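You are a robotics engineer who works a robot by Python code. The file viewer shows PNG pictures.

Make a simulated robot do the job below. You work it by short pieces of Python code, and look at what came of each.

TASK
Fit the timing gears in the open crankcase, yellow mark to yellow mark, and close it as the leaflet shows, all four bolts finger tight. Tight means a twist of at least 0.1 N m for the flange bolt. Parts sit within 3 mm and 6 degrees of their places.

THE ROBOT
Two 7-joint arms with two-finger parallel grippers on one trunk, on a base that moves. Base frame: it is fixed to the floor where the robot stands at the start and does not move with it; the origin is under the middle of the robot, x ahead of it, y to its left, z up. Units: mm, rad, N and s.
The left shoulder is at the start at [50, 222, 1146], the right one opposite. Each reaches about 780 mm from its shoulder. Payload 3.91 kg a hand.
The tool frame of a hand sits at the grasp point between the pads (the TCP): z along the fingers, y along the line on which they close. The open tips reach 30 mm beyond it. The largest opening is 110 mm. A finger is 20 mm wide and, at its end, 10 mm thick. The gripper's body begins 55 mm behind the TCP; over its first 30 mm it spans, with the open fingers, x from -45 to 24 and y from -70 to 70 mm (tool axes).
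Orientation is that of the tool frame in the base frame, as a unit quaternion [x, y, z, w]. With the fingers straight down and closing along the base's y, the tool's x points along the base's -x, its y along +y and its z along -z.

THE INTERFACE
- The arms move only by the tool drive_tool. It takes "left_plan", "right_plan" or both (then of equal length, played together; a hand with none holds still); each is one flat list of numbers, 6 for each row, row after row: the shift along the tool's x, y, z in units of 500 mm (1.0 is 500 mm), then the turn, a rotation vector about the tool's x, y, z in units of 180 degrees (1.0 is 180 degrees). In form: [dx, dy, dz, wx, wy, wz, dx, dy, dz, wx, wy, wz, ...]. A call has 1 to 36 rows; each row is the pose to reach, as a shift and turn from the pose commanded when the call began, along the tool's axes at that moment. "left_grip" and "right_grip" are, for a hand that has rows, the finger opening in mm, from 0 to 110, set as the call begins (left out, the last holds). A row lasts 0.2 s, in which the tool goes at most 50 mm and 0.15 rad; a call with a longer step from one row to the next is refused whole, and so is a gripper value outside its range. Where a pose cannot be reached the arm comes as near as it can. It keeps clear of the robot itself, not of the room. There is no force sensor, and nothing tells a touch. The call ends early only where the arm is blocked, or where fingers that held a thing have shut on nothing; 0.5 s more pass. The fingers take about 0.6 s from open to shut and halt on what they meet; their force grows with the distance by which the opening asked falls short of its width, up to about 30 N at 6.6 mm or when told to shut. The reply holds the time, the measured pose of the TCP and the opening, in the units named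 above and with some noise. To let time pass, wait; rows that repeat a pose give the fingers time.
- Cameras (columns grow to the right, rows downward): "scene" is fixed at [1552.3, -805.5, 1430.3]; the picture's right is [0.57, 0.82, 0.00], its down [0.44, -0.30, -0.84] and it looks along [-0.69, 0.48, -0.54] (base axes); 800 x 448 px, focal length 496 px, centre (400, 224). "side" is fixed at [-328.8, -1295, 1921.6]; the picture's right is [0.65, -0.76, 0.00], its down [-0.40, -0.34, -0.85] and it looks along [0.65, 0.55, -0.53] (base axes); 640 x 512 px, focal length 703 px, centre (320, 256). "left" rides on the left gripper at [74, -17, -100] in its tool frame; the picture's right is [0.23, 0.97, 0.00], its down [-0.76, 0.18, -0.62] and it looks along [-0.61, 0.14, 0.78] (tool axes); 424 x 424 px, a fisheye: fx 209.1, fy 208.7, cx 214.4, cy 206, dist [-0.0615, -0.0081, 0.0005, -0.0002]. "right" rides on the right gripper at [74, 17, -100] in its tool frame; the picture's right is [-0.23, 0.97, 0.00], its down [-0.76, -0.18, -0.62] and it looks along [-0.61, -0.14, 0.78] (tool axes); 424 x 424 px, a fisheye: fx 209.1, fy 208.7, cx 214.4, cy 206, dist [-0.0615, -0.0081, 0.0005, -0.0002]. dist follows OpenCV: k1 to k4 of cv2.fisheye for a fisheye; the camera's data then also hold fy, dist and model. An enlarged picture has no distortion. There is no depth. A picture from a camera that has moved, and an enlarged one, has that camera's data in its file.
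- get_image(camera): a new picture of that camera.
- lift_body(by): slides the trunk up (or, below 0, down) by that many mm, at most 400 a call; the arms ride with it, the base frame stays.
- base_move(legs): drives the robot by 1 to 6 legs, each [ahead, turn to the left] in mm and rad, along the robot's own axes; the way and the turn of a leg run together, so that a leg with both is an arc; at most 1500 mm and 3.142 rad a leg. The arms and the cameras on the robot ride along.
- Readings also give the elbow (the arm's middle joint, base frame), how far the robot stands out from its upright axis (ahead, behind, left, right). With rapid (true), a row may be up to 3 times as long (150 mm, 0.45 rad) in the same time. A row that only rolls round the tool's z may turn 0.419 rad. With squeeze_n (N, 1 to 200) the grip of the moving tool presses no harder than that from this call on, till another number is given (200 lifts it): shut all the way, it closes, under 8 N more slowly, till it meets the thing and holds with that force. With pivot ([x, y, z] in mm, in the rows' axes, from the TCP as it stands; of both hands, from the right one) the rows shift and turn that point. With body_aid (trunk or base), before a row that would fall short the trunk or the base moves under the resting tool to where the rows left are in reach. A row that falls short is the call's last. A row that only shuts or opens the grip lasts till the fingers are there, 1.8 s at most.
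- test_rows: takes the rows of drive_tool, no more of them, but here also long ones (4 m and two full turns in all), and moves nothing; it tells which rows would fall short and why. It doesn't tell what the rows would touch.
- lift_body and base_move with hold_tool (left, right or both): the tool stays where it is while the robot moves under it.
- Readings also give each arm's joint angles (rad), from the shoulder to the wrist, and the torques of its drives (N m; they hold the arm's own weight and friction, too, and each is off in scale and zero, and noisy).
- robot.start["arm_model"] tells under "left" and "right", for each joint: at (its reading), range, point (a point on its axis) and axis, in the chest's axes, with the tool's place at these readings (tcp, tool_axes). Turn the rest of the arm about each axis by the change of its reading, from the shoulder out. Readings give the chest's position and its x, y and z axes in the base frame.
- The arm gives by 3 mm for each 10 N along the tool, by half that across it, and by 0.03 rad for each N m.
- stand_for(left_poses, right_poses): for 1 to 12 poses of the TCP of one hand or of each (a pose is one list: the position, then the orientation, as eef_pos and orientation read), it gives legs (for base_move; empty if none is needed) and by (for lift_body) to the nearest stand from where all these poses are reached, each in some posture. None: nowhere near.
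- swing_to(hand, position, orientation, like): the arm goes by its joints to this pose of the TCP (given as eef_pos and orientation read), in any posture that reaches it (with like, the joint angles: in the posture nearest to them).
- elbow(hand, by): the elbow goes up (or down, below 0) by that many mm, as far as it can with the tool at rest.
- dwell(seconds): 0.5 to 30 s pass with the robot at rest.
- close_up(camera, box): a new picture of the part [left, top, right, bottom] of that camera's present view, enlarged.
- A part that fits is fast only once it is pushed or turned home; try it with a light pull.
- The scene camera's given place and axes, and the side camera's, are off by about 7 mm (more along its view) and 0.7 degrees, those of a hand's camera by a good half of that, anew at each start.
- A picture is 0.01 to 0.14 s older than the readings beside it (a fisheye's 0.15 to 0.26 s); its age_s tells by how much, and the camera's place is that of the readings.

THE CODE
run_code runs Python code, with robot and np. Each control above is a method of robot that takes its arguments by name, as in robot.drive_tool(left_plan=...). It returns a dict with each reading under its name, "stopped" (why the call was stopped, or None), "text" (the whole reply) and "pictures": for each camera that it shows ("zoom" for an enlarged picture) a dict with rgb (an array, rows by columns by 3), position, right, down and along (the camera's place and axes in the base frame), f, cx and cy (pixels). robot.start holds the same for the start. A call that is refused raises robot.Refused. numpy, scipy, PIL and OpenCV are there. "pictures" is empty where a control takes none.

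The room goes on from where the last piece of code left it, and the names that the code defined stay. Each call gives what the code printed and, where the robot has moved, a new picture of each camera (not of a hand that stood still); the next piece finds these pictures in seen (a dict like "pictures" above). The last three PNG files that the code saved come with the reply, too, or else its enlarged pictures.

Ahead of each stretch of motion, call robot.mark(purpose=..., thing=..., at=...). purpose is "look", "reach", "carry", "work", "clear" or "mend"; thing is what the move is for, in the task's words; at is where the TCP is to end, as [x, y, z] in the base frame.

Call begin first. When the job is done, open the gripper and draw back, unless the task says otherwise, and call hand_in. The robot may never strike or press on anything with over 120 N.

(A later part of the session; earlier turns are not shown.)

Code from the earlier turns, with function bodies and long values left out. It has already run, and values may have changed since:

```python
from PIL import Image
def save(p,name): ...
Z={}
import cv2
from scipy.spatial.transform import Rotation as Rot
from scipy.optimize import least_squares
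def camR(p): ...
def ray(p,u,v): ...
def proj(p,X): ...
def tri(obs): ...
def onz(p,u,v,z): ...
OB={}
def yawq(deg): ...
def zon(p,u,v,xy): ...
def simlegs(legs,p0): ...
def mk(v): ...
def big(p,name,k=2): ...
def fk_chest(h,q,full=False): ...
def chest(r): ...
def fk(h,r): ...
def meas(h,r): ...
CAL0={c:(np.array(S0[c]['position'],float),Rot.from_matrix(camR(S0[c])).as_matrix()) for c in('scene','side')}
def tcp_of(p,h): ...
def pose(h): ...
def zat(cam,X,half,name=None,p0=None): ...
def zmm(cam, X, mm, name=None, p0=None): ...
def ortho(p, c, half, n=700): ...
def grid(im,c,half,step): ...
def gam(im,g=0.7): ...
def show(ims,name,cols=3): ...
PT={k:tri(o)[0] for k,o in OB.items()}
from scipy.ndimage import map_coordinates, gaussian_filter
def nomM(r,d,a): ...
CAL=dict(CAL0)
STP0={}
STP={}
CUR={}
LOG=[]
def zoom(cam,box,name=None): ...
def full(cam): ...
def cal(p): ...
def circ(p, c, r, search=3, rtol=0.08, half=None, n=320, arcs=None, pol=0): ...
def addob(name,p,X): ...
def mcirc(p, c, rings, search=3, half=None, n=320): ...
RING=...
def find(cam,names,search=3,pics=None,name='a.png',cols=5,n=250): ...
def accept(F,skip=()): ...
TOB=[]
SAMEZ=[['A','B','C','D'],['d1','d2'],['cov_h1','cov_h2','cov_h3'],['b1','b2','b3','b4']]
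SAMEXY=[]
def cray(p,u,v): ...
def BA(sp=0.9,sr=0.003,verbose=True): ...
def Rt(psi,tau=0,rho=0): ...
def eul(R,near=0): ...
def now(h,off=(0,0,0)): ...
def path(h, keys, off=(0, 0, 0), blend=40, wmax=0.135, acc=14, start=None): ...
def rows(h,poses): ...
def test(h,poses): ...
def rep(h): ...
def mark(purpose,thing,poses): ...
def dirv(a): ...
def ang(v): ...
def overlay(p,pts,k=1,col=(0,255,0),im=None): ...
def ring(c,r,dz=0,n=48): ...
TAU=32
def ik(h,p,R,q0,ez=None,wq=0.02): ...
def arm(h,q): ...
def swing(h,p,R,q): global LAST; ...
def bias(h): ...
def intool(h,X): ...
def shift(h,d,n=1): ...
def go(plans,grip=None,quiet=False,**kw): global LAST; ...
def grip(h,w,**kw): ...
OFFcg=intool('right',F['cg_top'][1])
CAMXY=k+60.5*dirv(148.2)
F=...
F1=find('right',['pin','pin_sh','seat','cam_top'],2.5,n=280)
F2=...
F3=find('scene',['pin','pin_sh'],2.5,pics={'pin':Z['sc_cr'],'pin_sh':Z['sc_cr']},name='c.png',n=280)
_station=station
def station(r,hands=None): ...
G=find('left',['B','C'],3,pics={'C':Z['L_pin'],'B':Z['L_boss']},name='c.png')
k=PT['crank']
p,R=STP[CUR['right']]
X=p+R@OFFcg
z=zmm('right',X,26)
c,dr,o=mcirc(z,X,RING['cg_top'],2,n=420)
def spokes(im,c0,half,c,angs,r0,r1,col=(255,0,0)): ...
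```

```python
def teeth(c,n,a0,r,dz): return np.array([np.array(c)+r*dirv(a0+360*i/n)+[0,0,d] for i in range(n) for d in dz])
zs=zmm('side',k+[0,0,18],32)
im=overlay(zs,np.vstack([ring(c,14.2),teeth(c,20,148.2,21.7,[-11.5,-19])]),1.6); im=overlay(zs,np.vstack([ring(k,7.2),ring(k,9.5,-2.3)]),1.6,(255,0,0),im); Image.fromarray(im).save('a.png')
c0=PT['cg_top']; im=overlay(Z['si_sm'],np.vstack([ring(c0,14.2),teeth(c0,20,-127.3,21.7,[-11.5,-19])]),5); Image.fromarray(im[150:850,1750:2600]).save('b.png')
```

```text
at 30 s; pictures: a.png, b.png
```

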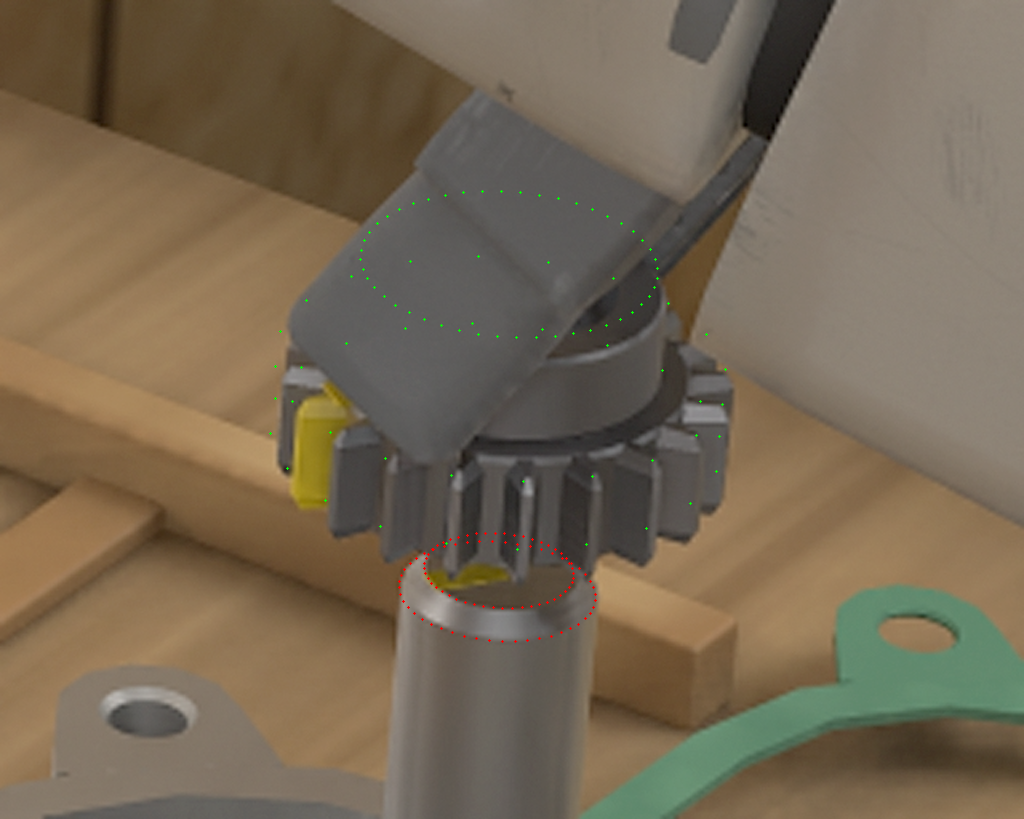

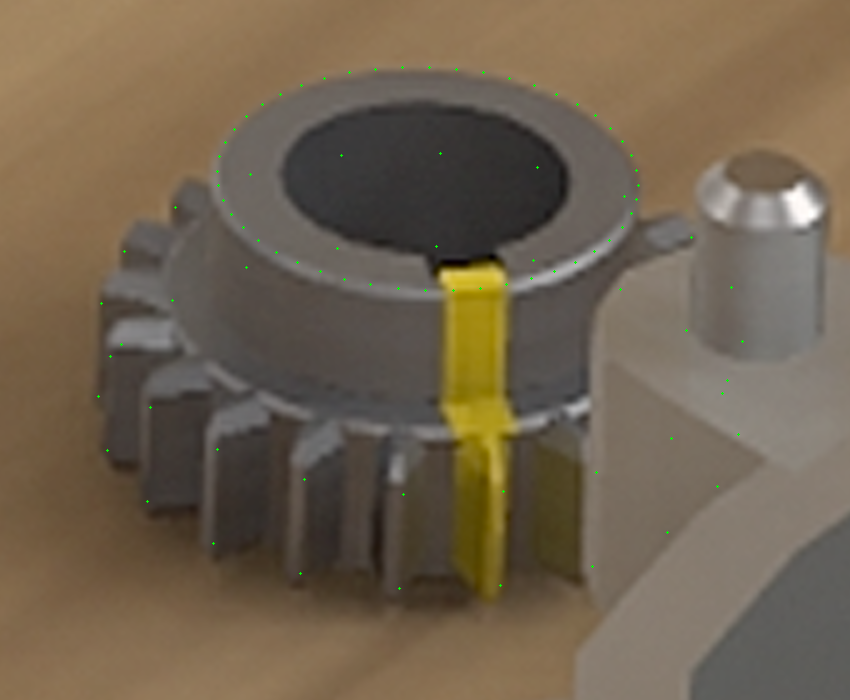

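```python
cc,dr,o=mcirc(zs,c-[0,0,2.4],[(14.2,0,[(-135,-35)]),(14.4,-9.3,[(-150,-70)]),(17.4,-9.5,[(-150,-50)])],3,n=400); print(cc,dr); show([o],'a.png')
TOB.append((zs,*proj(cal(zs),cc),CUR['right'],OFFcg.copy(),0.4))
zz=zmm('right',c,26); TOB.append((zz,*proj(cal(zz),c),CUR['right'],OFFcg.copy(),0.2))
FS={c_:0. for c_ in CAL0}
def BA(sp=1.1,sr=0.003,verbose=True,sf=1e-6):
    names=[k for k in OB if len(OB[k])>1 or any(k in g for g in SAMEZ+SAMEXY)]
    sts=sorted({o[0]['st'] for k in names for o in OB[k] if o[0].get('st')}|{t[3] for t in TOB}|{t[0]['st'] for t in TOB if t[0].get('st')})
    cams=list(CAL0); ns=len(sts)
    vi=lambda p: cams.index(p['cam']) if p['cam'] in('scene','side') else 4+sts.index(p['st'])
    allo=[(k,o) for k in names for o in OB[k]]
    I=np.array([names.index(k) for k,o in allo]); V=np.array([vi(o[0]) for k,o in allo]+[vi(t[0]) for t in TOB]); Cm=np.array([cams.index(o[0]['cam']) for k,o in allo]+[cams.index(t[0]['cam']) for t in TOB])
    Dd=np.array([cray(*o) for k,o in allo]+[cray(*t[:3]) for t in TOB]); TS=np.array([4+sts.index(t[3]) for t in TOB]); TP=np.array([t[4] for t in TOB]); TG=np.array([t[5] for t in TOB])
    P0=np.array([CAL0[c][0] for c in cams]+[STP0[s][0] for s in sts]); R0=np.array([CAL0[c][1] for c in cams]+[STP0[s][1] for s in sts]); H=np.array([cams.index(s[0]) for s in sts])
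    W=np.array([[7]*3+[2.7]*3 if c in('scene','side') else [3]*3+[1.8]*3 for c in cams]+[[sp]*3+[sr*300]*3]*ns); n6=6*(4+ns)
    def unpack(x):
        y=x[:n6].reshape(-1,6); return y,P0+y[:,:3],Rot.from_rotvec(y[:,3:]/300).as_matrix()@R0,x[n6:n6+4]/300,x[n6+4:].reshape(-1,3)
    def res(x,raw=False):
        y,P,R,f,X=unpack(x); O=P.copy();Q=R.copy(); O[4:]=P[4:]+np.einsum('nij,nj->ni',R[4:],P[H]); Q[4:]=R[4:]@R[H]
        XX=np.vstack([X[I],P[TS]+np.einsum('nij,nj->ni',R[TS],TP)]); v=np.einsum('ni,nij->nj',XX-O[V],Q[V]); L=np.linalg.norm(v,axis=1)
        d=Dd.copy(); d[:,2]*=1+f[Cm]; d/=np.linalg.norm(d,axis=1)[:,None]; e=v-d*L[:,None]
        if raw: return np.linalg.norm(e,axis=1)
        sg=np.r_[0.1+0.0003*np.minimum(L[:len(I)],1000),TG]; out=[(e/sg[:,None]).ravel(),(y/W).ravel(),f/sf]
        for g in SAMEZ:
            z=X[[names.index(k) for k in g if k in names],2]; out.append((z-z.mean())/0.1)
        for g in SAMEXY:
            z=X[[names.index(k) for k in g if k in names],:2]; out.append((z-z.mean(0)).ravel()/0.05)
        return np.concatenate(out)
    x0=np.r_[np.zeros(n6+4),np.concatenate([PT[k] for k in names])]
    s=least_squares(res,x0,loss='soft_l1',f_scale=2,x_scale='jac'); y,P,R,f,X=unpack(s.x)
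    rr=res(s.x,True); lab=[(k,o[0]['cam'],o[0].get('st')) for k,o in allo]+[('tool',t[0]['cam'],t[3]) for t in TOB]
    XX=dict(zip(names,X))
    print('cost',round(s.cost,1),'n',len(rr),'f%',f*100,'AD %.2f AB %.2f'%(np.linalg.norm(XX['A']-XX['D']),np.linalg.norm(XX['A']-XX['B'])),'worst',[(lab[i],round(float(rr[i]),2)) for i in np.argsort(-rr)[:5]])
    if sf<1e-5:
        CAL.update({c:(P[i],R[i]) for i,c in enumerate(cams)}); STP.update({s_:(P[4+i],R[4+i]) for i,s_ in enumerate(sts)})
        for k,v in XX.items(): PT[k]=v.copy()
    if verbose:
        for i,c in enumerate(cams+sts): print(c,y[i,:3],np.degrees(y[i,3:]/300))
BA(sf=0.01); BA()
```

```text
[ 969.73 -486.02 1055.63] -0.12
cost 30.3 n 129 f% [-0.04  0.44 -0.12 -0.26] AD 170.83 AB 124.92 worst [(('tool', 'side', ('right', 4)), 1.06), (('tool', 'scene', ('left', -1)), 0.99), (('g_A', 'side', None), 0.85), (('tool', 'scene', ('right', -1)), 0.75), (('tool', 'scene', ('left', -1)), 0.71)]
scene [2.99 3.27 0.2 ] [0.31 0.25 0.14]
side [ 4.57 -3.77 -2.78] [-0.2  -0.2   0.36]
left [-4.13 -0.37  0.11] [-0.18 -0.09  0.24]
right [-1.56  2.38  0.08] [-0.   -0.27 -0.07]
('left', -1) [ 0.33 -0.05 -0.31] [ 0.   -0.   -0.01]
('left', 0) [ 0.28 -1.06  0.27] [-0.02  0.08 -0.03]
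('left', 3) [-0.18  0.59 -0.57] [ 0.01 -0.01 -0.04]
('right', -1) [ 0.11  0.17 -0.11] [ 0. -0. -0.]
('right', 0) [-1.15  0.66 -0.03] [ 0.13 -0.02  0.11]
('right', 1) [ 0.63  0.36 -0.76] [-0.05  0.2  -0.05]
('right', 2) [ 0.39  0.21 -0.  ] [-0.   -0.01 -0.04]
('right', 4) [-0.72 -1.    2.07] [-0.12  0.01 -0.  ]
cost 31.8 n 129 f% [-0.  0. -0. -0.] AD 170.74 AB 124.95 worst [(('tool', 'side', ('right', 4)), 1.1), (('tool', 'scene', ('left', -1)), 1.09), (('g_A', 'side', None), 0.91), (('tool', 'scene', ('right', -1)), 0.84), (('tool', 'scene', ('left', -1)), 0.78)]
scene [3.06 2.87 0.83] [0.31 0.23 0.13]
side [10.46 -0.47 -6.22] [-0.2  -0.17  0.4 ]
left [-3.96 -0.37 -0.05] [-0.17 -0.11  0.24]
right [-1.3   2.32 -0.33] [-0.05 -0.26 -0.08]
('left', -1) [ 0.26  0.06 -0.3 ] [ 0.   -0.   -0.01]
('left', 0) [ 0.2  -1.3   0.38] [-0.    0.08 -0.03]
('left', 3) [-0.24  0.56 -0.5 ] [-0.01 -0.01 -0.04]
('right', -1) [ 0.14  0.2  -0.15] [ 0. -0. -0.]
('right', 0) [-0.95  0.6  -0.14] [0.13 0.01 0.11]
('right', 1) [ 0.61  0.38 -0.65] [-0.04  0.18 -0.04]
('right', 2) [ 0.39  0.29 -0.15] [-0.   -0.01 -0.04]
('right', 4) [-0.77 -1.09  2.34] [-0.09  0.03 -0.  ]
at 30 s; pictures: a.png
```

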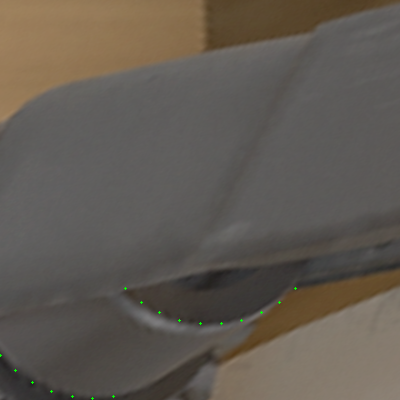

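```python
def asnow(p): q=dict(p); q['st']=CUR[p['cam']]; return q
p,R=STP[CUR['right']]; X=p+R@OFFcg
a=gam(ortho(asnow(Z['cg_held0']),X,23,600)); b=gam(ortho(zz,X,23,600))
def edges(im):
    g=gaussian_filter(np.log(im.astype(float)+12),(1.2,1.2,0)); gy,gx=np.gradient(g,axis=(0,1)); e=np.sqrt((gx**2+gy**2).mean(2)); return np.clip(e/np.percentile(e,97)*255,0,255).astype(np.uint8)
show([np.dstack([edges(a),edges(b),edges(b)]),b],'a.png')
c,dr,o=mcirc(zz,X,RING['cg_top'],2); kk,dr2,o=mcirc(zz,PT['crank'],RING['crank'],2); print(c,kk,PT['crank'],PT['collar'],now('right',OFFcg))
```

```text
[ 968.4  -485.46 1057.53] [ 969.26 -486.8  1024.59] [ 969.26 -486.76 1024.59] [ 969.27 -486.76  920.19] [ 969.   -486.76 1054.18  -84.4    32.     -0.  ]
at 30 s; pictures: a.png
```

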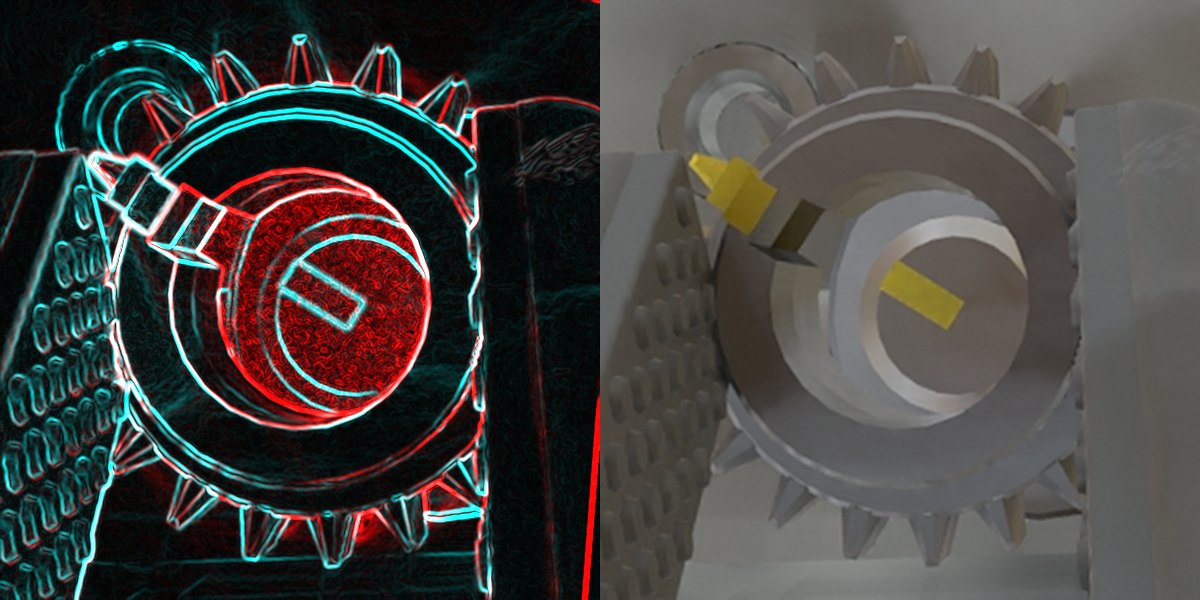

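```python
n0=now('right',OFFcg); xy=n0[:2]+(kk-c)[:2]; dz=-2.5
pl=path('right',[(np.r_[xy,n0[2]-5,-84.4,TAU],6,2),(np.r_[xy,1030,-84.4,TAU],6,3),(np.r_[xy,964+dz,-84.4,TAU],16)],OFFcg,acc=6); print(len(pl))
mark('carry','crankshaft timing gear',pl); go({'right':pl})
p,R=STP[CUR['right']]; X=p+R@OFFcg
zz=zmm('right',X,34); zl=zmm('left',X-[0,0,15],36); show([gam(zz['rgb']),gam(zl['rgb'])],'a.png'); zs=zmm('side',X-[0,0,15],42,'b.png')
```

```text
11
right t 32.2 cmd [ 970.98 -499.5   984.39  -84.4    32.     -0.  ] 
  meas-cmd [0.02 0.3  0.21] [-0.03  0.07  0.32] fk-cmd [-0.07 -0.57  0.9 ] [-0.1   0.02  0.14] w 28.0 
  q [1.703, -0.08, -1.984, 2.211, -2.178, 1.496, 2.278] tq [8.53, 1.1, 3.3, 0.62, -0.09, 0.61, -0.02] elbow [1193.4, -444.6, 1266.4] chest [1004.2, -785.6, 1235.2]
at 32 s; pictures: scene, right, side, a.png, b.png
```

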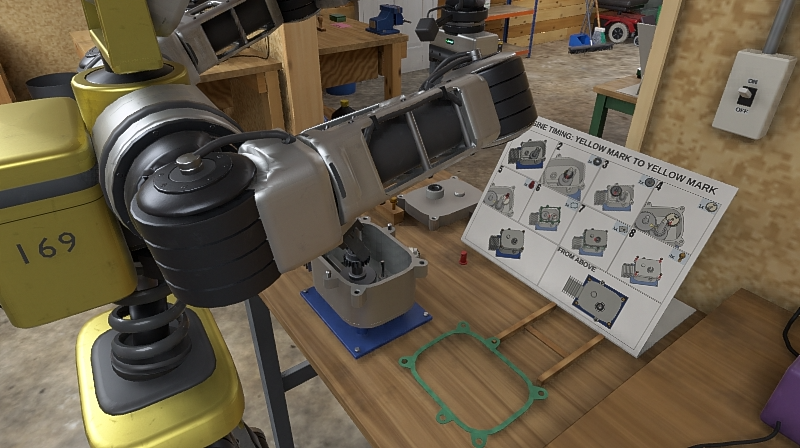

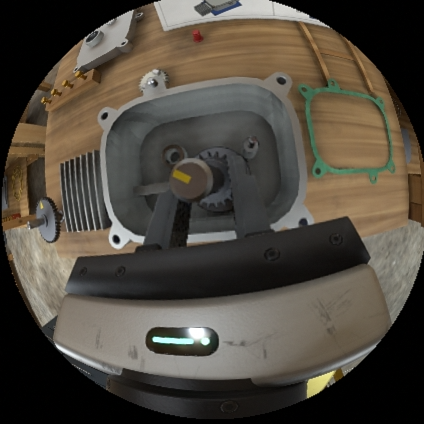

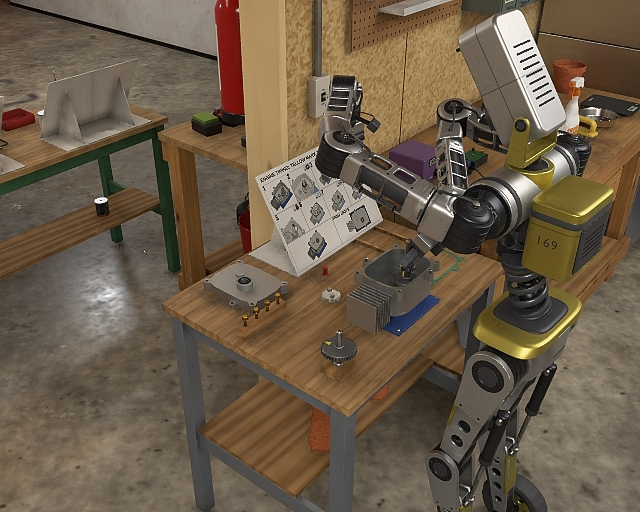

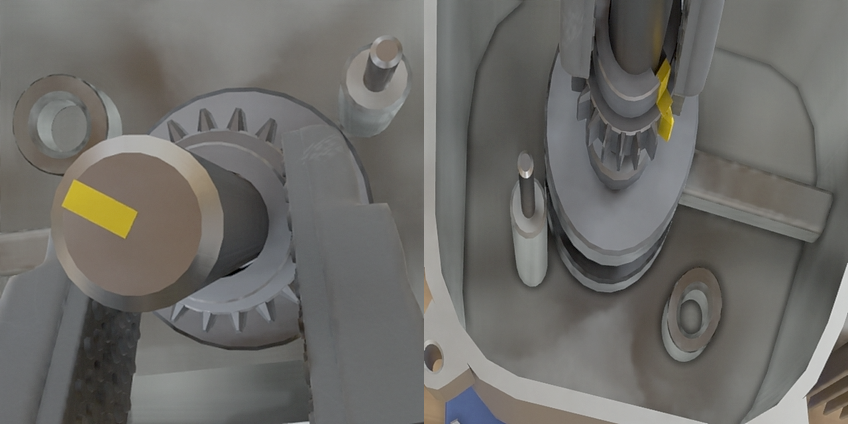

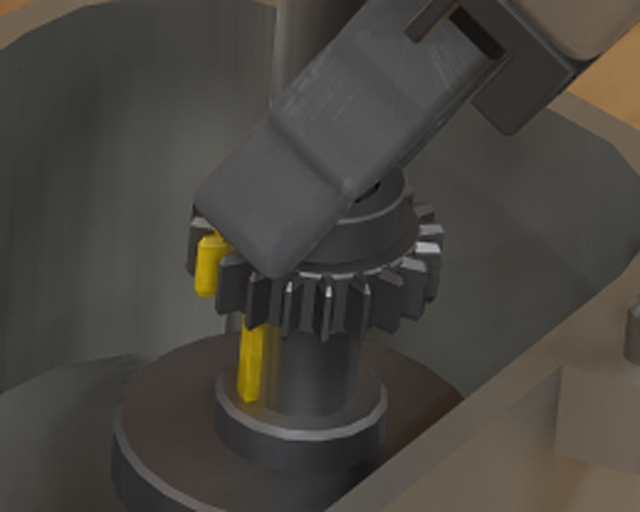

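```python
def zfit(p,axis,z0,rings,search=3):
    cc,dr,o=mcirc(p,np.r_[axis[:2],z0],rings,search,n=400); return zon(cal(p),*proj(cal(p),cc),axis),o
HUBS=[(14.2,0,[(-135,-35)]),(14.4,-9.3,[(-150,-70)]),(17.4,-9.5,[(-150,-50)])]
h1,o1=zfit(zs,PT['crank'],962.5,HUBS); h2,o2=zfit(zs,PT['crank'],920,[(13.2,0,[(-230,-60)]),(14.2,-1,[(-230,-60)])]); print(h1,h2); show([o1,o2],'c.png')
F=find('right',['crank','A','B','C','D','d1','pin','pin_sh','seat','g_A','g_B','g_C'],2.5,cols=6,n=200); accept(F)
gap=h1[2]-20-h2[2]; print('gap',gap)
assert 19<gap<26
n0=now('right',OFFcg)
pl=path('right',[(n0-[0,0,gap+1.5,0,0,0],5)],OFFcg,acc=5); mark('work','crankshaft timing gear',pl); go({'right':pl})
zs=zmm('side',PT['collar']+[0,0,12],36,'b.png'); print(zfit(zs,PT['crank'],940,HUBS)[0])
```

```text
[ 969.43 -487.03  962.96] [ 969.25 -486.75  919.29]
crank [ 969.68 -487.62 1024.59] d [ 0.42 -0.86] dr 0.08
A [ 870.13 -534.04  944.77] d [ 0.38 -1.06] dr -0.08
B [ 866.13 -409.19  944.76] d [ 0.26 -1.1 ] dr -0.07
C [1036.81 -403.89  944.78] d [ 0.22 -0.98] dr -0.05
D [1040.79 -528.46  944.78] d [ 0.38 -0.7 ] dr -0.08
d1 [ 923.15 -391.57  955.63] d [ 0.3 -1.1] dr 0.00
pin [1003.36 -458.89  949.82] d [ 0.38 -0.9 ] dr 0.05
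pin_sh [1003.33 -458.81  919.39] d [ 0.34 -0.82] dr -0.10
seat [ 918.02 -456.01  883.43] d [ 0.22 -1.06] dr -0.02
g_A [1104.33 -484.45  824.48] d [ 0.06 -0.62] dr -0.17
g_B [1101.2  -360.    832.68] d [ 0.02 -0.86] dr -0.05
g_C [1271.35 -355.45  829.94] d [-0.46 -0.58] dr 0.10
gap 23.669863195075095
right t 33.8 cmd [ 970.98 -499.5   959.22  -84.4    32.     -0.  ] 
  meas-cmd [-0.08  1.5   3.08] [ 0.31 -0.2   0.16] fk-cmd [-1.05 -0.06  4.59] [ 0.34 -0.04  0.08] w 28.0 
  q [1.669, -0.106, -2.049, 2.18, -2.236, 1.475, 2.307] tq [5.99, -0.53, 1.54, -0.61, 0.11, -0.65, 0.0] elbow [1188.8, -448.3, 1252.6] chest [1003.7, -786.4, 1234.7]
[ 969.21 -486.69  941.21]
at 34 s; pictures: scene, right, side, c.png, a.png, b.png
```

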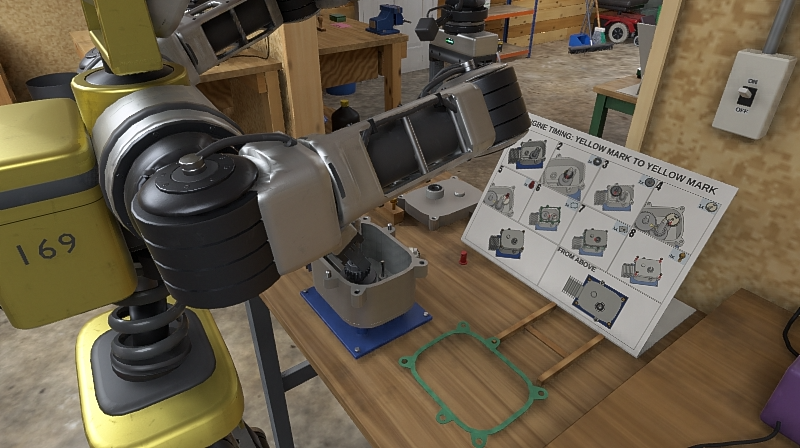

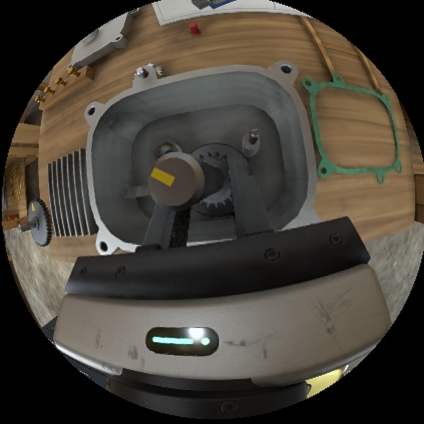

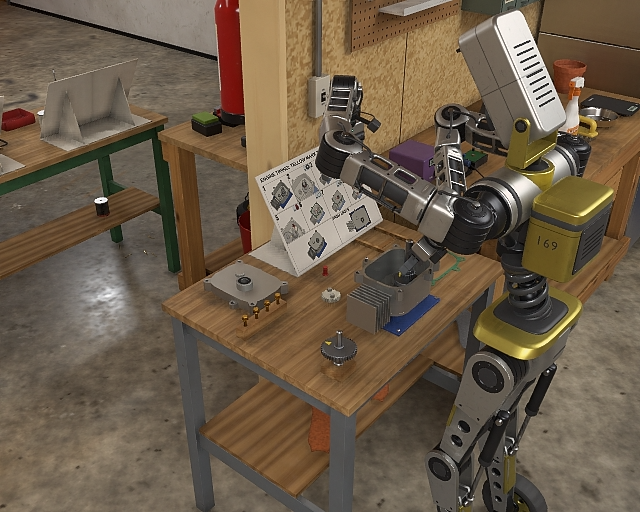

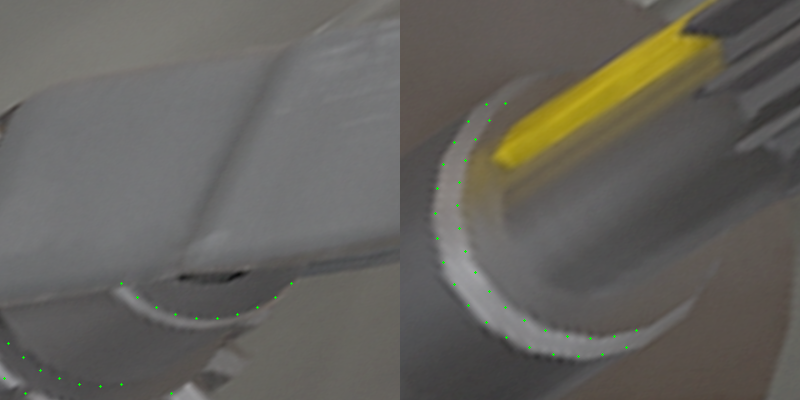

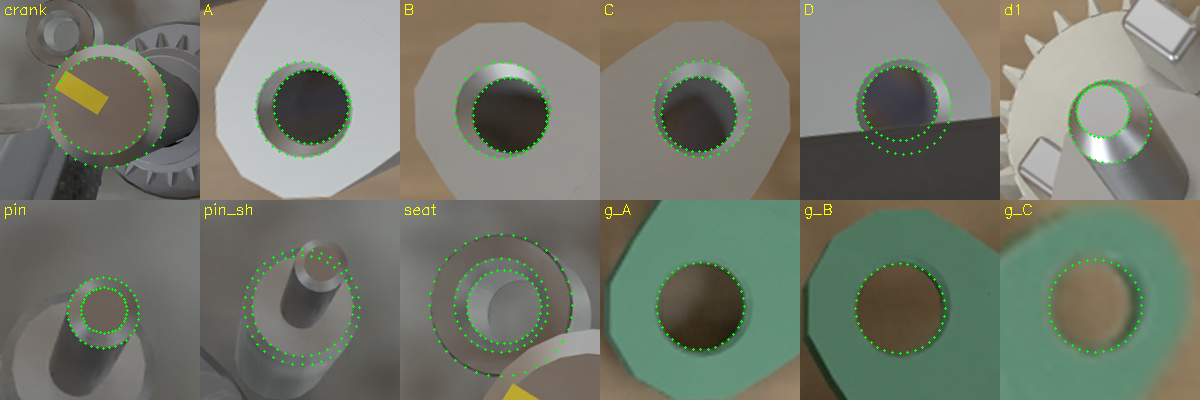

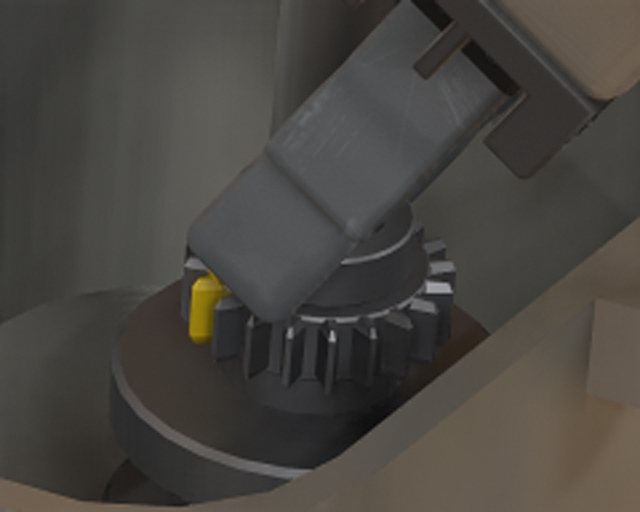

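```python
BA(verbose=False)
k=PT['crank']; print(PT['collar'],PT['cg_top'],PT['gov'],PT['g_D'],PT['pin_sh'],PT['seat'])
print('on table', zfit(Z['si_sm'],PT['cg_top'],PT['cg_top'][2],HUBS)[0], 'now',zfit(zs,k,941,HUBS)[0])
def elev(p,c,half,n=600):
    # upright plane through c, facing the camera
    q=cal(p); d=np.array(c,float)-q['position']; e=np.cross(d,[0,0,1]); e/=np.linalg.norm(e); s=np.linspace(-half,half,n); U,V=np.meshgrid(s,-s)
    uv=proj(q,np.array(c)+U.ravel()[:,None]*e+V.ravel()[:,None]*[0,0,1]).reshape(n,n,2).astype(np.float32)
    im=gam(cv2.remap(p['rgb'],uv[...,0],uv[...,1],cv2.INTER_CUBIC),0.6); return grid(im,[0,c[2]],half,5)
show([elev(Z['si_cr'],np.r_[k[:2],925],26,420),elev(zs,np.r_[k[:2],925],26,420),elev(Z['si_sm'],PT['cg_top']-[0,0,15.5],26,420)],'a.png')
```

```text
cost 32.9 n 141 f% [-0.  0. -0. -0.] AD 170.81 AB 124.96 worst [(('tool', 'side', ('right', 4)), 1.08), (('tool', 'scene', ('left', -1)), 1.01), (('g_A', 'side', None), 0.94), (('tool', 'scene', ('left', -1)), 0.82), (('tool', 'scene', ('right', -1)), 0.71)]
[ 969.32 -486.9   920.14] [1056.18 -265.57  840.96] [ 873.76 -315.01  831.01] [1274.97 -479.6   821.64] [1003.09 -458.14  919.43] [ 917.85 -455.14  883.43]
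on table [1056.08 -265.44  841.19] now [ 969.4  -487.05  940.93]
at 34 s; pictures: a.png
```

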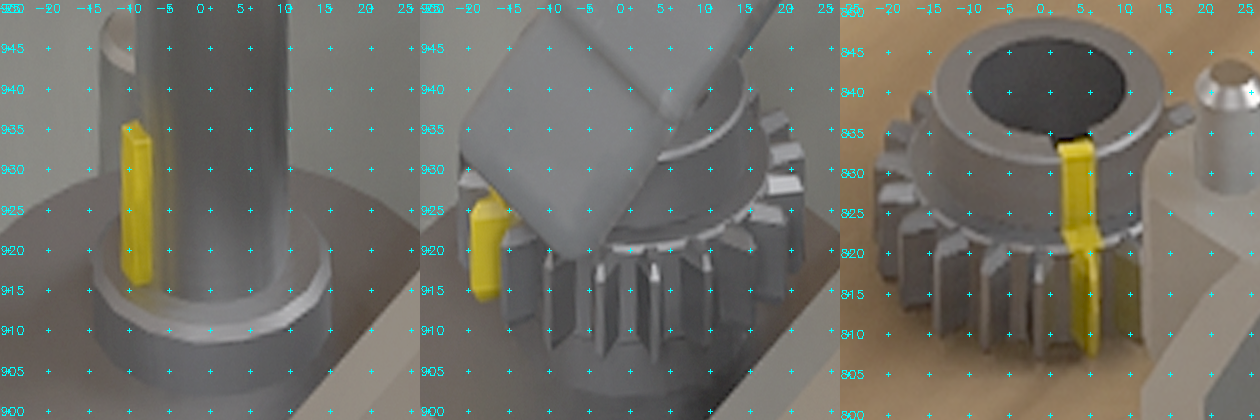

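```python
n0=now('right')
plr=path('right',[(n0+[0,0,4,0,0,0],3,1),(n0+[2,-22,105,0,0,0],30,40),([1100,-450,1090,-55,36],42,80),([1215,-355,1030,-15,42],42)],acc=11)
c=PT['cam_top']
pll=path('left',[([c[0]+10,c[1]+10,1040,225,0],42,35),([c[0],c[1],992,233,0],25)],acc=11)
print(len(plr),len(pll),test('right',plr),test('left',pll))
print(np.array([p for p,R in plr]))
```

```text
16 22 right hand would fall short: row 8, 9, 10, 11, 12 (row 8: joint 4 at its end (1 is at the shoulder); short by 22.0 mm and 0.07 rad; another posture of the arm reaches the last pose; with body_aid the robot looks for a place from which the rows are in reach) every row is in reach
[[ 970.98 -499.5   961.75]
 [ 971.08 -500.62  968.36]
 [ 971.42 -504.27  985.13]
 [ 971.94 -510.05 1011.65]
 [ 974.26 -515.41 1041.09]
 [ 994.91 -508.8  1067.11]
 [1027.39 -490.87 1075.26]
 [1058.82 -472.7  1080.33]
 [1087.26 -454.66 1080.5 ]
 [1113.23 -436.7  1076.56]
 [1137.16 -418.8  1069.22]
 [1159.38 -400.95 1059.02]
 [1180.97 -383.11 1047.76]
 [1199.83 -367.54 1037.92]
 [1211.18 -358.16 1032.  ]
 [1215.   -355.   1030.  ]]
at 34 s; pictures: scene, side
```

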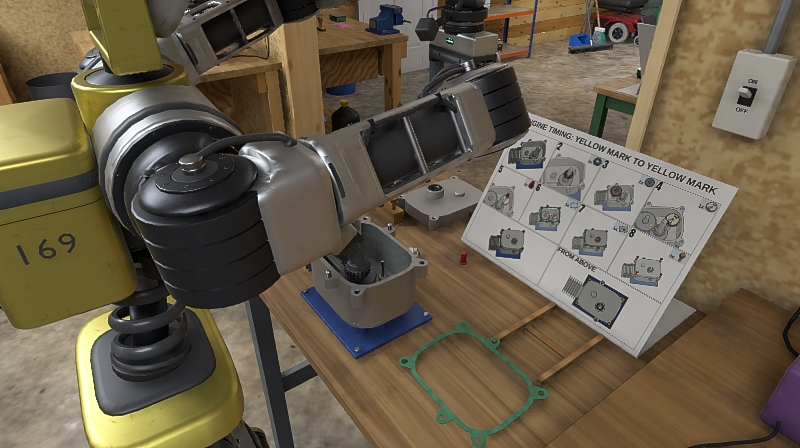

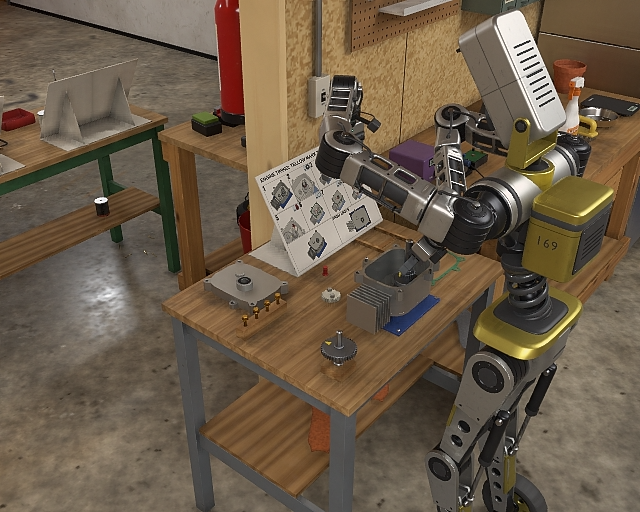

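```python
plr=path('right',[(n0+[0,0,4,0,0,0],3,1),(n0+[1,-8,128,0,0,0],30,35),([1085,-385,1075,-52,36],42,90),([1215,-355,1030,-15,42],42)],acc=11)
t=test('right',plr); print(t); print(np.array([p for p,R in plr])[3:9])
assert 'every' in t
robot.mark(purpose='clear',thing='crankshaft timing gear',at=[float(v) for v in plr[-1][0]])
go({'right':shift('right',[0,0,3.5])},{'right':42},quiet=True)
plr=path('right',[(n0+[1,-8,128,0,0,0],30,35),([1085,-385,1075,-52,36],42,90),([1215,-355,1030,-15,42],42)],acc=11)
mark('reach','camshaft timing gear',pll)
go({'right':plr,'left':pll},{'left':36})
F=find('left',['cam_top','A','B','b1','b4'][:3],4,n=300)
F2=find('right',['A','B','C','D','d1','d2','crank','pin','seat','red_top','gov','g_A','g_B','g_C','g_d1','g_d2'],3,name='b.png',cols=6,n=200)
```

```text
every row is in reach
[[ 971.36 -502.53 1010.16]
 [ 971.59 -504.39 1038.92]
 [ 973.52 -504.46 1068.27]
 [ 993.48 -484.19 1084.81]
 [1019.2  -456.32 1082.11]
 [1044.8  -429.71 1079.03]]
right t 39.2 cmd [1215. -355. 1030.  -15.   42.   -0.] 
  meas-cmd [ 0.2  0.2 -1.2] [-0.04  0.21 -0.24] fk-cmd [0.67 2.01 0.13] [ 0.04  0.17 -0.24] w 42.1 
  q [1.691, 1.166, -1.932, 1.883, -1.009, 0.777, -0.939] tq [9.6, -1.25, 5.14, -0.73, 0.31, -0.37, -0.07] elbow [1500.9, -617.7, 1243.5] chest [1004.5, -784.3, 1234.6]
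left t 39.2 cmd [ 660.26 -516.91  992.    233.      0.     -0.  ] 
  meas-cmd [-1.66 -0.79 -1.7 ] [ 0.1  -0.21  0.08] fk-cmd [-0.6   0.94 -1.79] [ 0.18 -0.19  0.13] w 36.0 
  q [1.794, 1.731, -2.014, 2.395, -1.759, 1.442, 0.072] tq [1.38, -2.4, 3.66, 1.96, -0.15, 0.08, -0.12] elbow [486.4, -746.6, 1221.9] chest [1004.5, -784.3, 1234.6]
cam_top [ 658.74 -516.91  937.49] d [-1.52  0.  ] dr -0.13
A [ 865.58 -531.48  944.73] d [-4.2   1.68] dr -0.12
Traceback (most recent call last):
  File "code24", line 28, in find
    z=pics[k] if pics else zmm(cam,PT[k],max(max(g[0] for g in RING[k])+search+6,np.linalg.norm(PT[k]-p0['position'])*0.07 if cam in CUR else 0),p0=p0)
                           ~~~^^^^^^^^^^^^^^^^^^^^^^^^^^^^^^^^^^^^^^^^^^^^^^^^^^^^^^^^^^^^^^^^^^^^^^^^^^^^^^^^^^^^^^^^^^^^^^^^^^^^^^^^^^^^^^^^^^^^^^^^^
  File "code22", line 35, in zmm
    return zat(cam,X,mm/L*p0['f']*W/H*1.05,name,p0)
  File "code22", line 30, in zat
    return zoom(cam,[u-half,v-hv,u+half,v+hv],name)
  File "code23", line 16, in zoom
    p=dict(robot.close_up(camera=cam,box=[float(b) for b in box])['pictures']['zoom']); p['cam']=cam; p['st']=CUR.get(cam)
           ~~~~~~~~~~~~~~^^^^^^^^^^^^^^^^^^^^^^^^^^^^^^^^^^^^^^^^
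Refused: the op, or a key or number that it needs
at 39 s; pictures: scene, right, left, side, 251_zoom.png, 252_zoom.png
```

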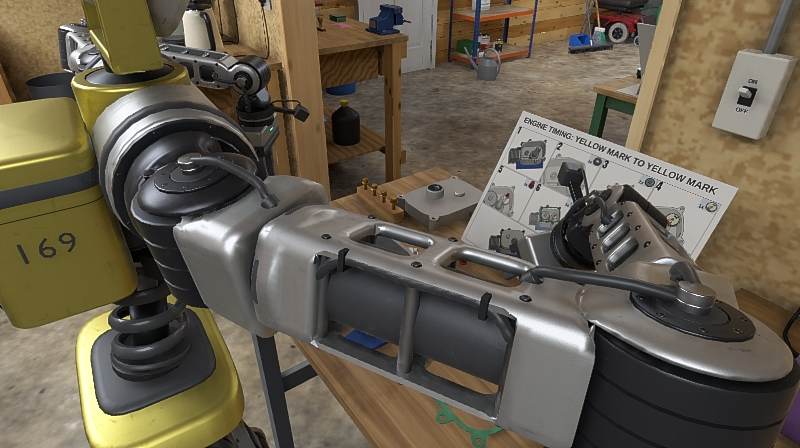

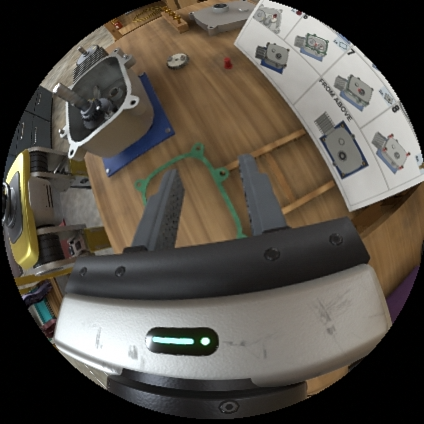

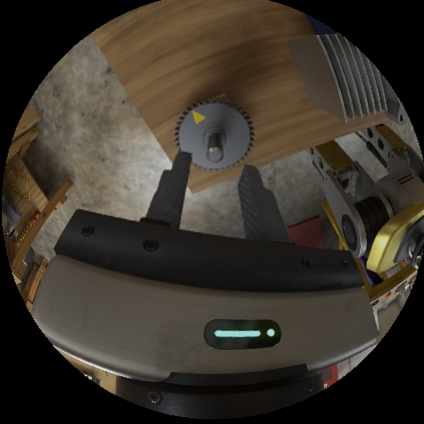

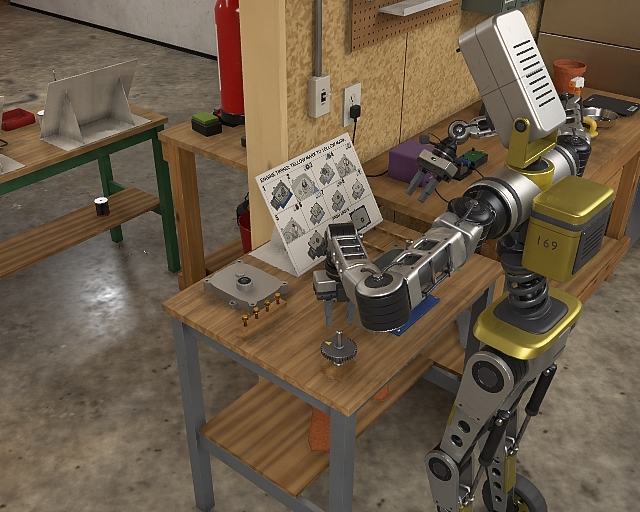

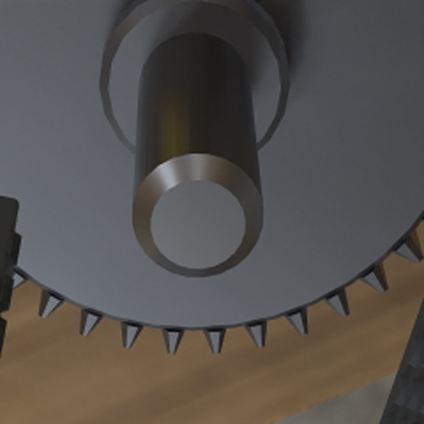

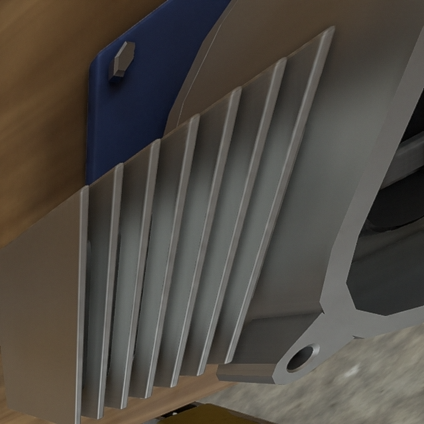

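```python
def find(cam,names,search=3,pics=None,name='a.png',cols=5,n=250):
    p0=full(cam) if pics is None else None; out={};ims=[]
    for k in names:
        try: z=pics[k] if pics else zmm(cam,PT[k],max(max(g[0] for g in RING[k])+search+6,np.linalg.norm(PT[k]-p0['position'])*0.07 if cam in CUR else 0),p0=p0)
        except robot.Refused: print(k,'not in view'); continue
        c,r,o=mcirc(z,PT[k],RING[k],search,n=n); cv2.putText(o,k,(3,14),0,.5,(255,255,0)); ims.append(o); out[k]=(z,c)
        print(k,c,'d',(c-PT[k])[:2],'dr %.2f'%r)
    show(ims,name,cols); return out
PT['cam_disc']=np.r_[PT['cam_top'][:2],PT['cam_mark'][2]]; RING['cam_disc']=[(37.3,0),(11,4)]
print(PT['cam_disc'])
z=zmm('left',PT['cam_disc'],50); c,r_,o=circ(z,PT['cam_disc'],37.3,3,0.03); print(c,r_)
show([spokes(gam(ortho(z,c,45,900)),c,45,c,101.5+4.5+9*np.arange(40),41,45)],'a.png'); Z['L_cam']=z; camc=c
F=find('left',['cam_top'],3,name='c.png')
F2=find('right',['A','B','C','D','d1','d2','crank','pin','seat','red_top','gov','g_A','g_B','g_C','g_d1'],3,name='b.png',cols=5,n=220)
```

```text
[ 660.26 -516.91  892.12]
[ 658.54 -517.19  892.12] 36.101
cam_top [ 658.74 -516.91  937.49] d [-1.52  0.  ] dr -0.13
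A [ 869.86 -534.48  944.73] d [ 0.08 -1.32] dr -0.15
B [ 865.71 -409.86  944.72] d [-0.2 -1.6] dr -0.20
C [1037.12 -404.59  944.74] d [ 0.44 -1.52] dr -0.07
D [1040.75 -529.58  944.74] d [ 0.24 -1.68] dr -0.13
d1 [ 923.23 -392.16  955.58] d [ 0.32 -1.52] dr 0.00
d2 [ 983.69 -547.23  955.57] d [-0.04 -1.56] dr 0.10
crank [ 969.27 -488.54 1024.58] d [-0.04 -1.64] dr 0.27
pin [1003.49 -459.63  949.81] d [ 0.4  -1.48] dr 0.13
seat [ 917.93 -456.82  883.43] d [ 0.08 -1.68] dr -0.02
red_top [ 951.04 -231.58  845.67] d [ 0.24 -1.52] dr 0.02
gov [ 873.84 -316.65  831.01] d [ 0.08 -1.64] dr -0.12
g_A [1104.66 -485.61  824.39] d [ 0.32 -1.68] dr -0.17
g_B [1101.72 -360.9   832.63] d [ 0.44 -1.64] dr -0.10
g_C [1268.69 -352.65  829.87] d [-3.2   2.28] dr 0.10
g_d1 [1158.85 -343.59  832.81] d [ 0.56 -1.64] dr -0.27
at 39 s; pictures: a.png, c.png, b.png
```

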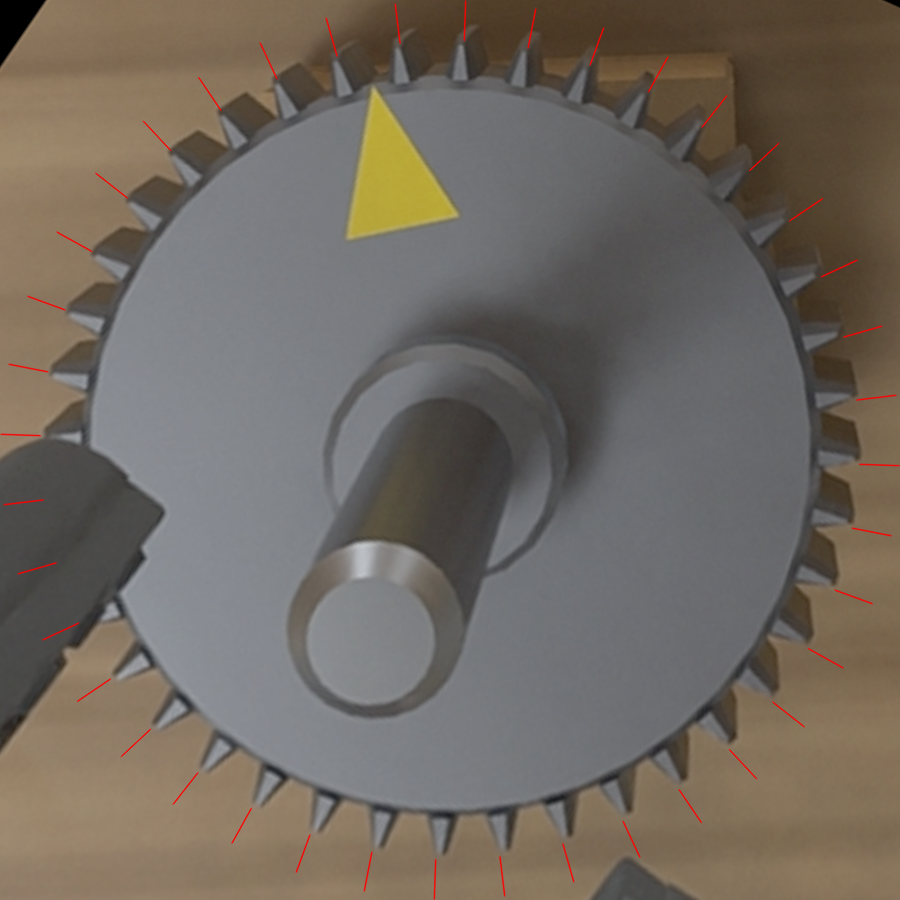

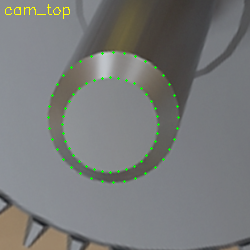

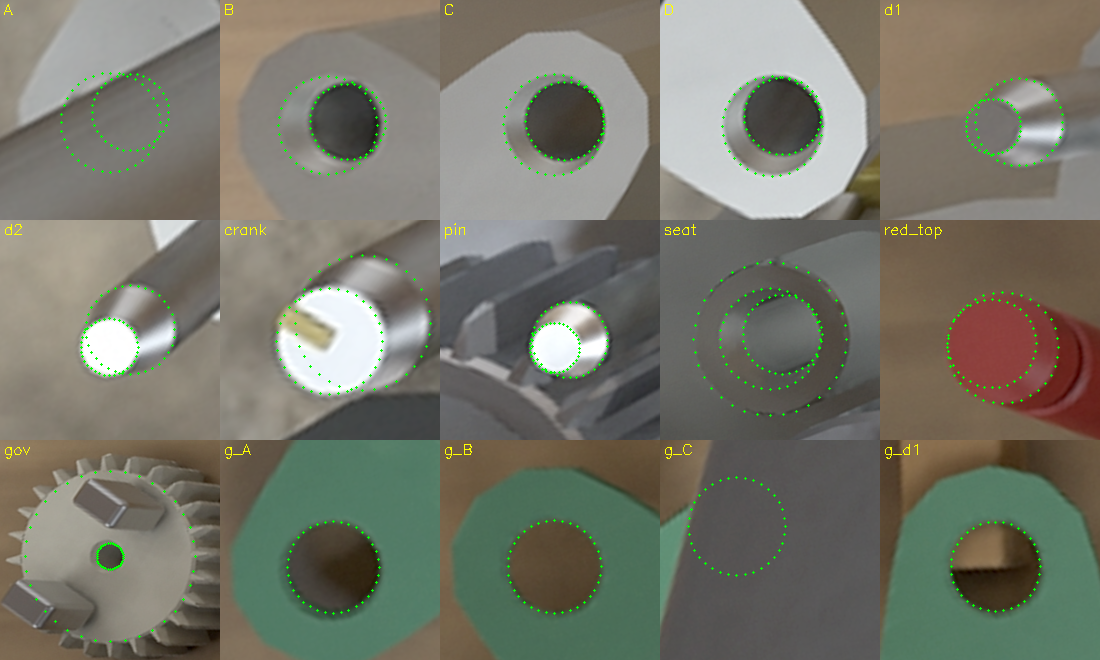

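```python
accept(F); accept(F2,skip=['A','g_C']); RING['cam_disc']=[(36.1,0)]; addob('cam_disc',Z['L_cam'],camc); addob('cam_mark',Z['L_cam'],camc+[(373-449.5)/9.99,(449.5-85.5)/9.99,0])
G=find('scene',['cam_disc'],2,pics={'cam_disc':Z['sc_cam']},n=400,name='b.png'); accept(G); G=find('side',['cam_disc'],2,pics={'cam_disc':Z['si_cam']},n=400,name='c.png'); accept(G)
BA(verbose=False); print(PT['cam_top'],PT['cam_disc'],ang(PT['cam_mark']-PT['cam_disc']),'bias',bias('left'))
c=PT['cam_top']-bias('left')
pl=path('left',[([c[0],c[1],c[2]+1,233,0],20)],acc=10); mark('reach','camshaft timing gear',pl); go({'left':pl})
F=find('left',['cam_top','cam_disc'],3,n=400)
for n in F: print(intool('left',F[n][1]))
```

```text
cam_disc [ 659.82 -517.11  892.12] d [-0.44 -0.2 ] dr 0.27
cam_disc [ 660.26 -517.03  892.12] d [ 0.   -0.12] dr 0.27
cost 36.0 n 159 f% [-0.  0. -0. -0.] AD 170.95 AB 125.04 worst [(('tool', 'scene', ('left', -1)), 1.18), (('tool', 'side', ('right', 4)), 1.14), (('g_A', 'side', None), 0.91), (('tool', 'scene', ('left', -1)), 0.78), (('tool', 'scene', ('right', -1)), 0.67)]
[ 659.76 -517.04  937.27] [ 659.63 -517.2   892.  ] 101.71435424756338 bias [-0.61 -0.66 -1.31]
left t 40.6 cmd [ 660.38 -516.38  939.58  233.      0.     -0.  ] 
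  meas-cmd [ 0.62  1.28 -1.98] [ 0.1  -0.21 -0.02] fk-cmd [ 0.87  2.98 -1.52] [ 0.1  -0.25  0.06] w 36.0 
  q [1.672, 1.649, -2.121, 2.327, -1.894, 1.251, 0.119] tq [1.97, -0.5, 3.3, 2.95, -0.18, -0.02, -0.13] elbow [486.3, -723.4, 1222.8] chest [1004.5, -784.4, 1234.6]
cam_top [ 660.16 -517.56  937.27] d [ 0.4  -0.52] dr -0.08
cam_disc [ 660.03 -517.44  892.  ] d [ 0.4  -0.24] dr 0.05
[-2.47  0.81  0.32]
[-2.61  0.55 45.59]
at 41 s; pictures: scene, left, side, b.png, c.png, a.png
```

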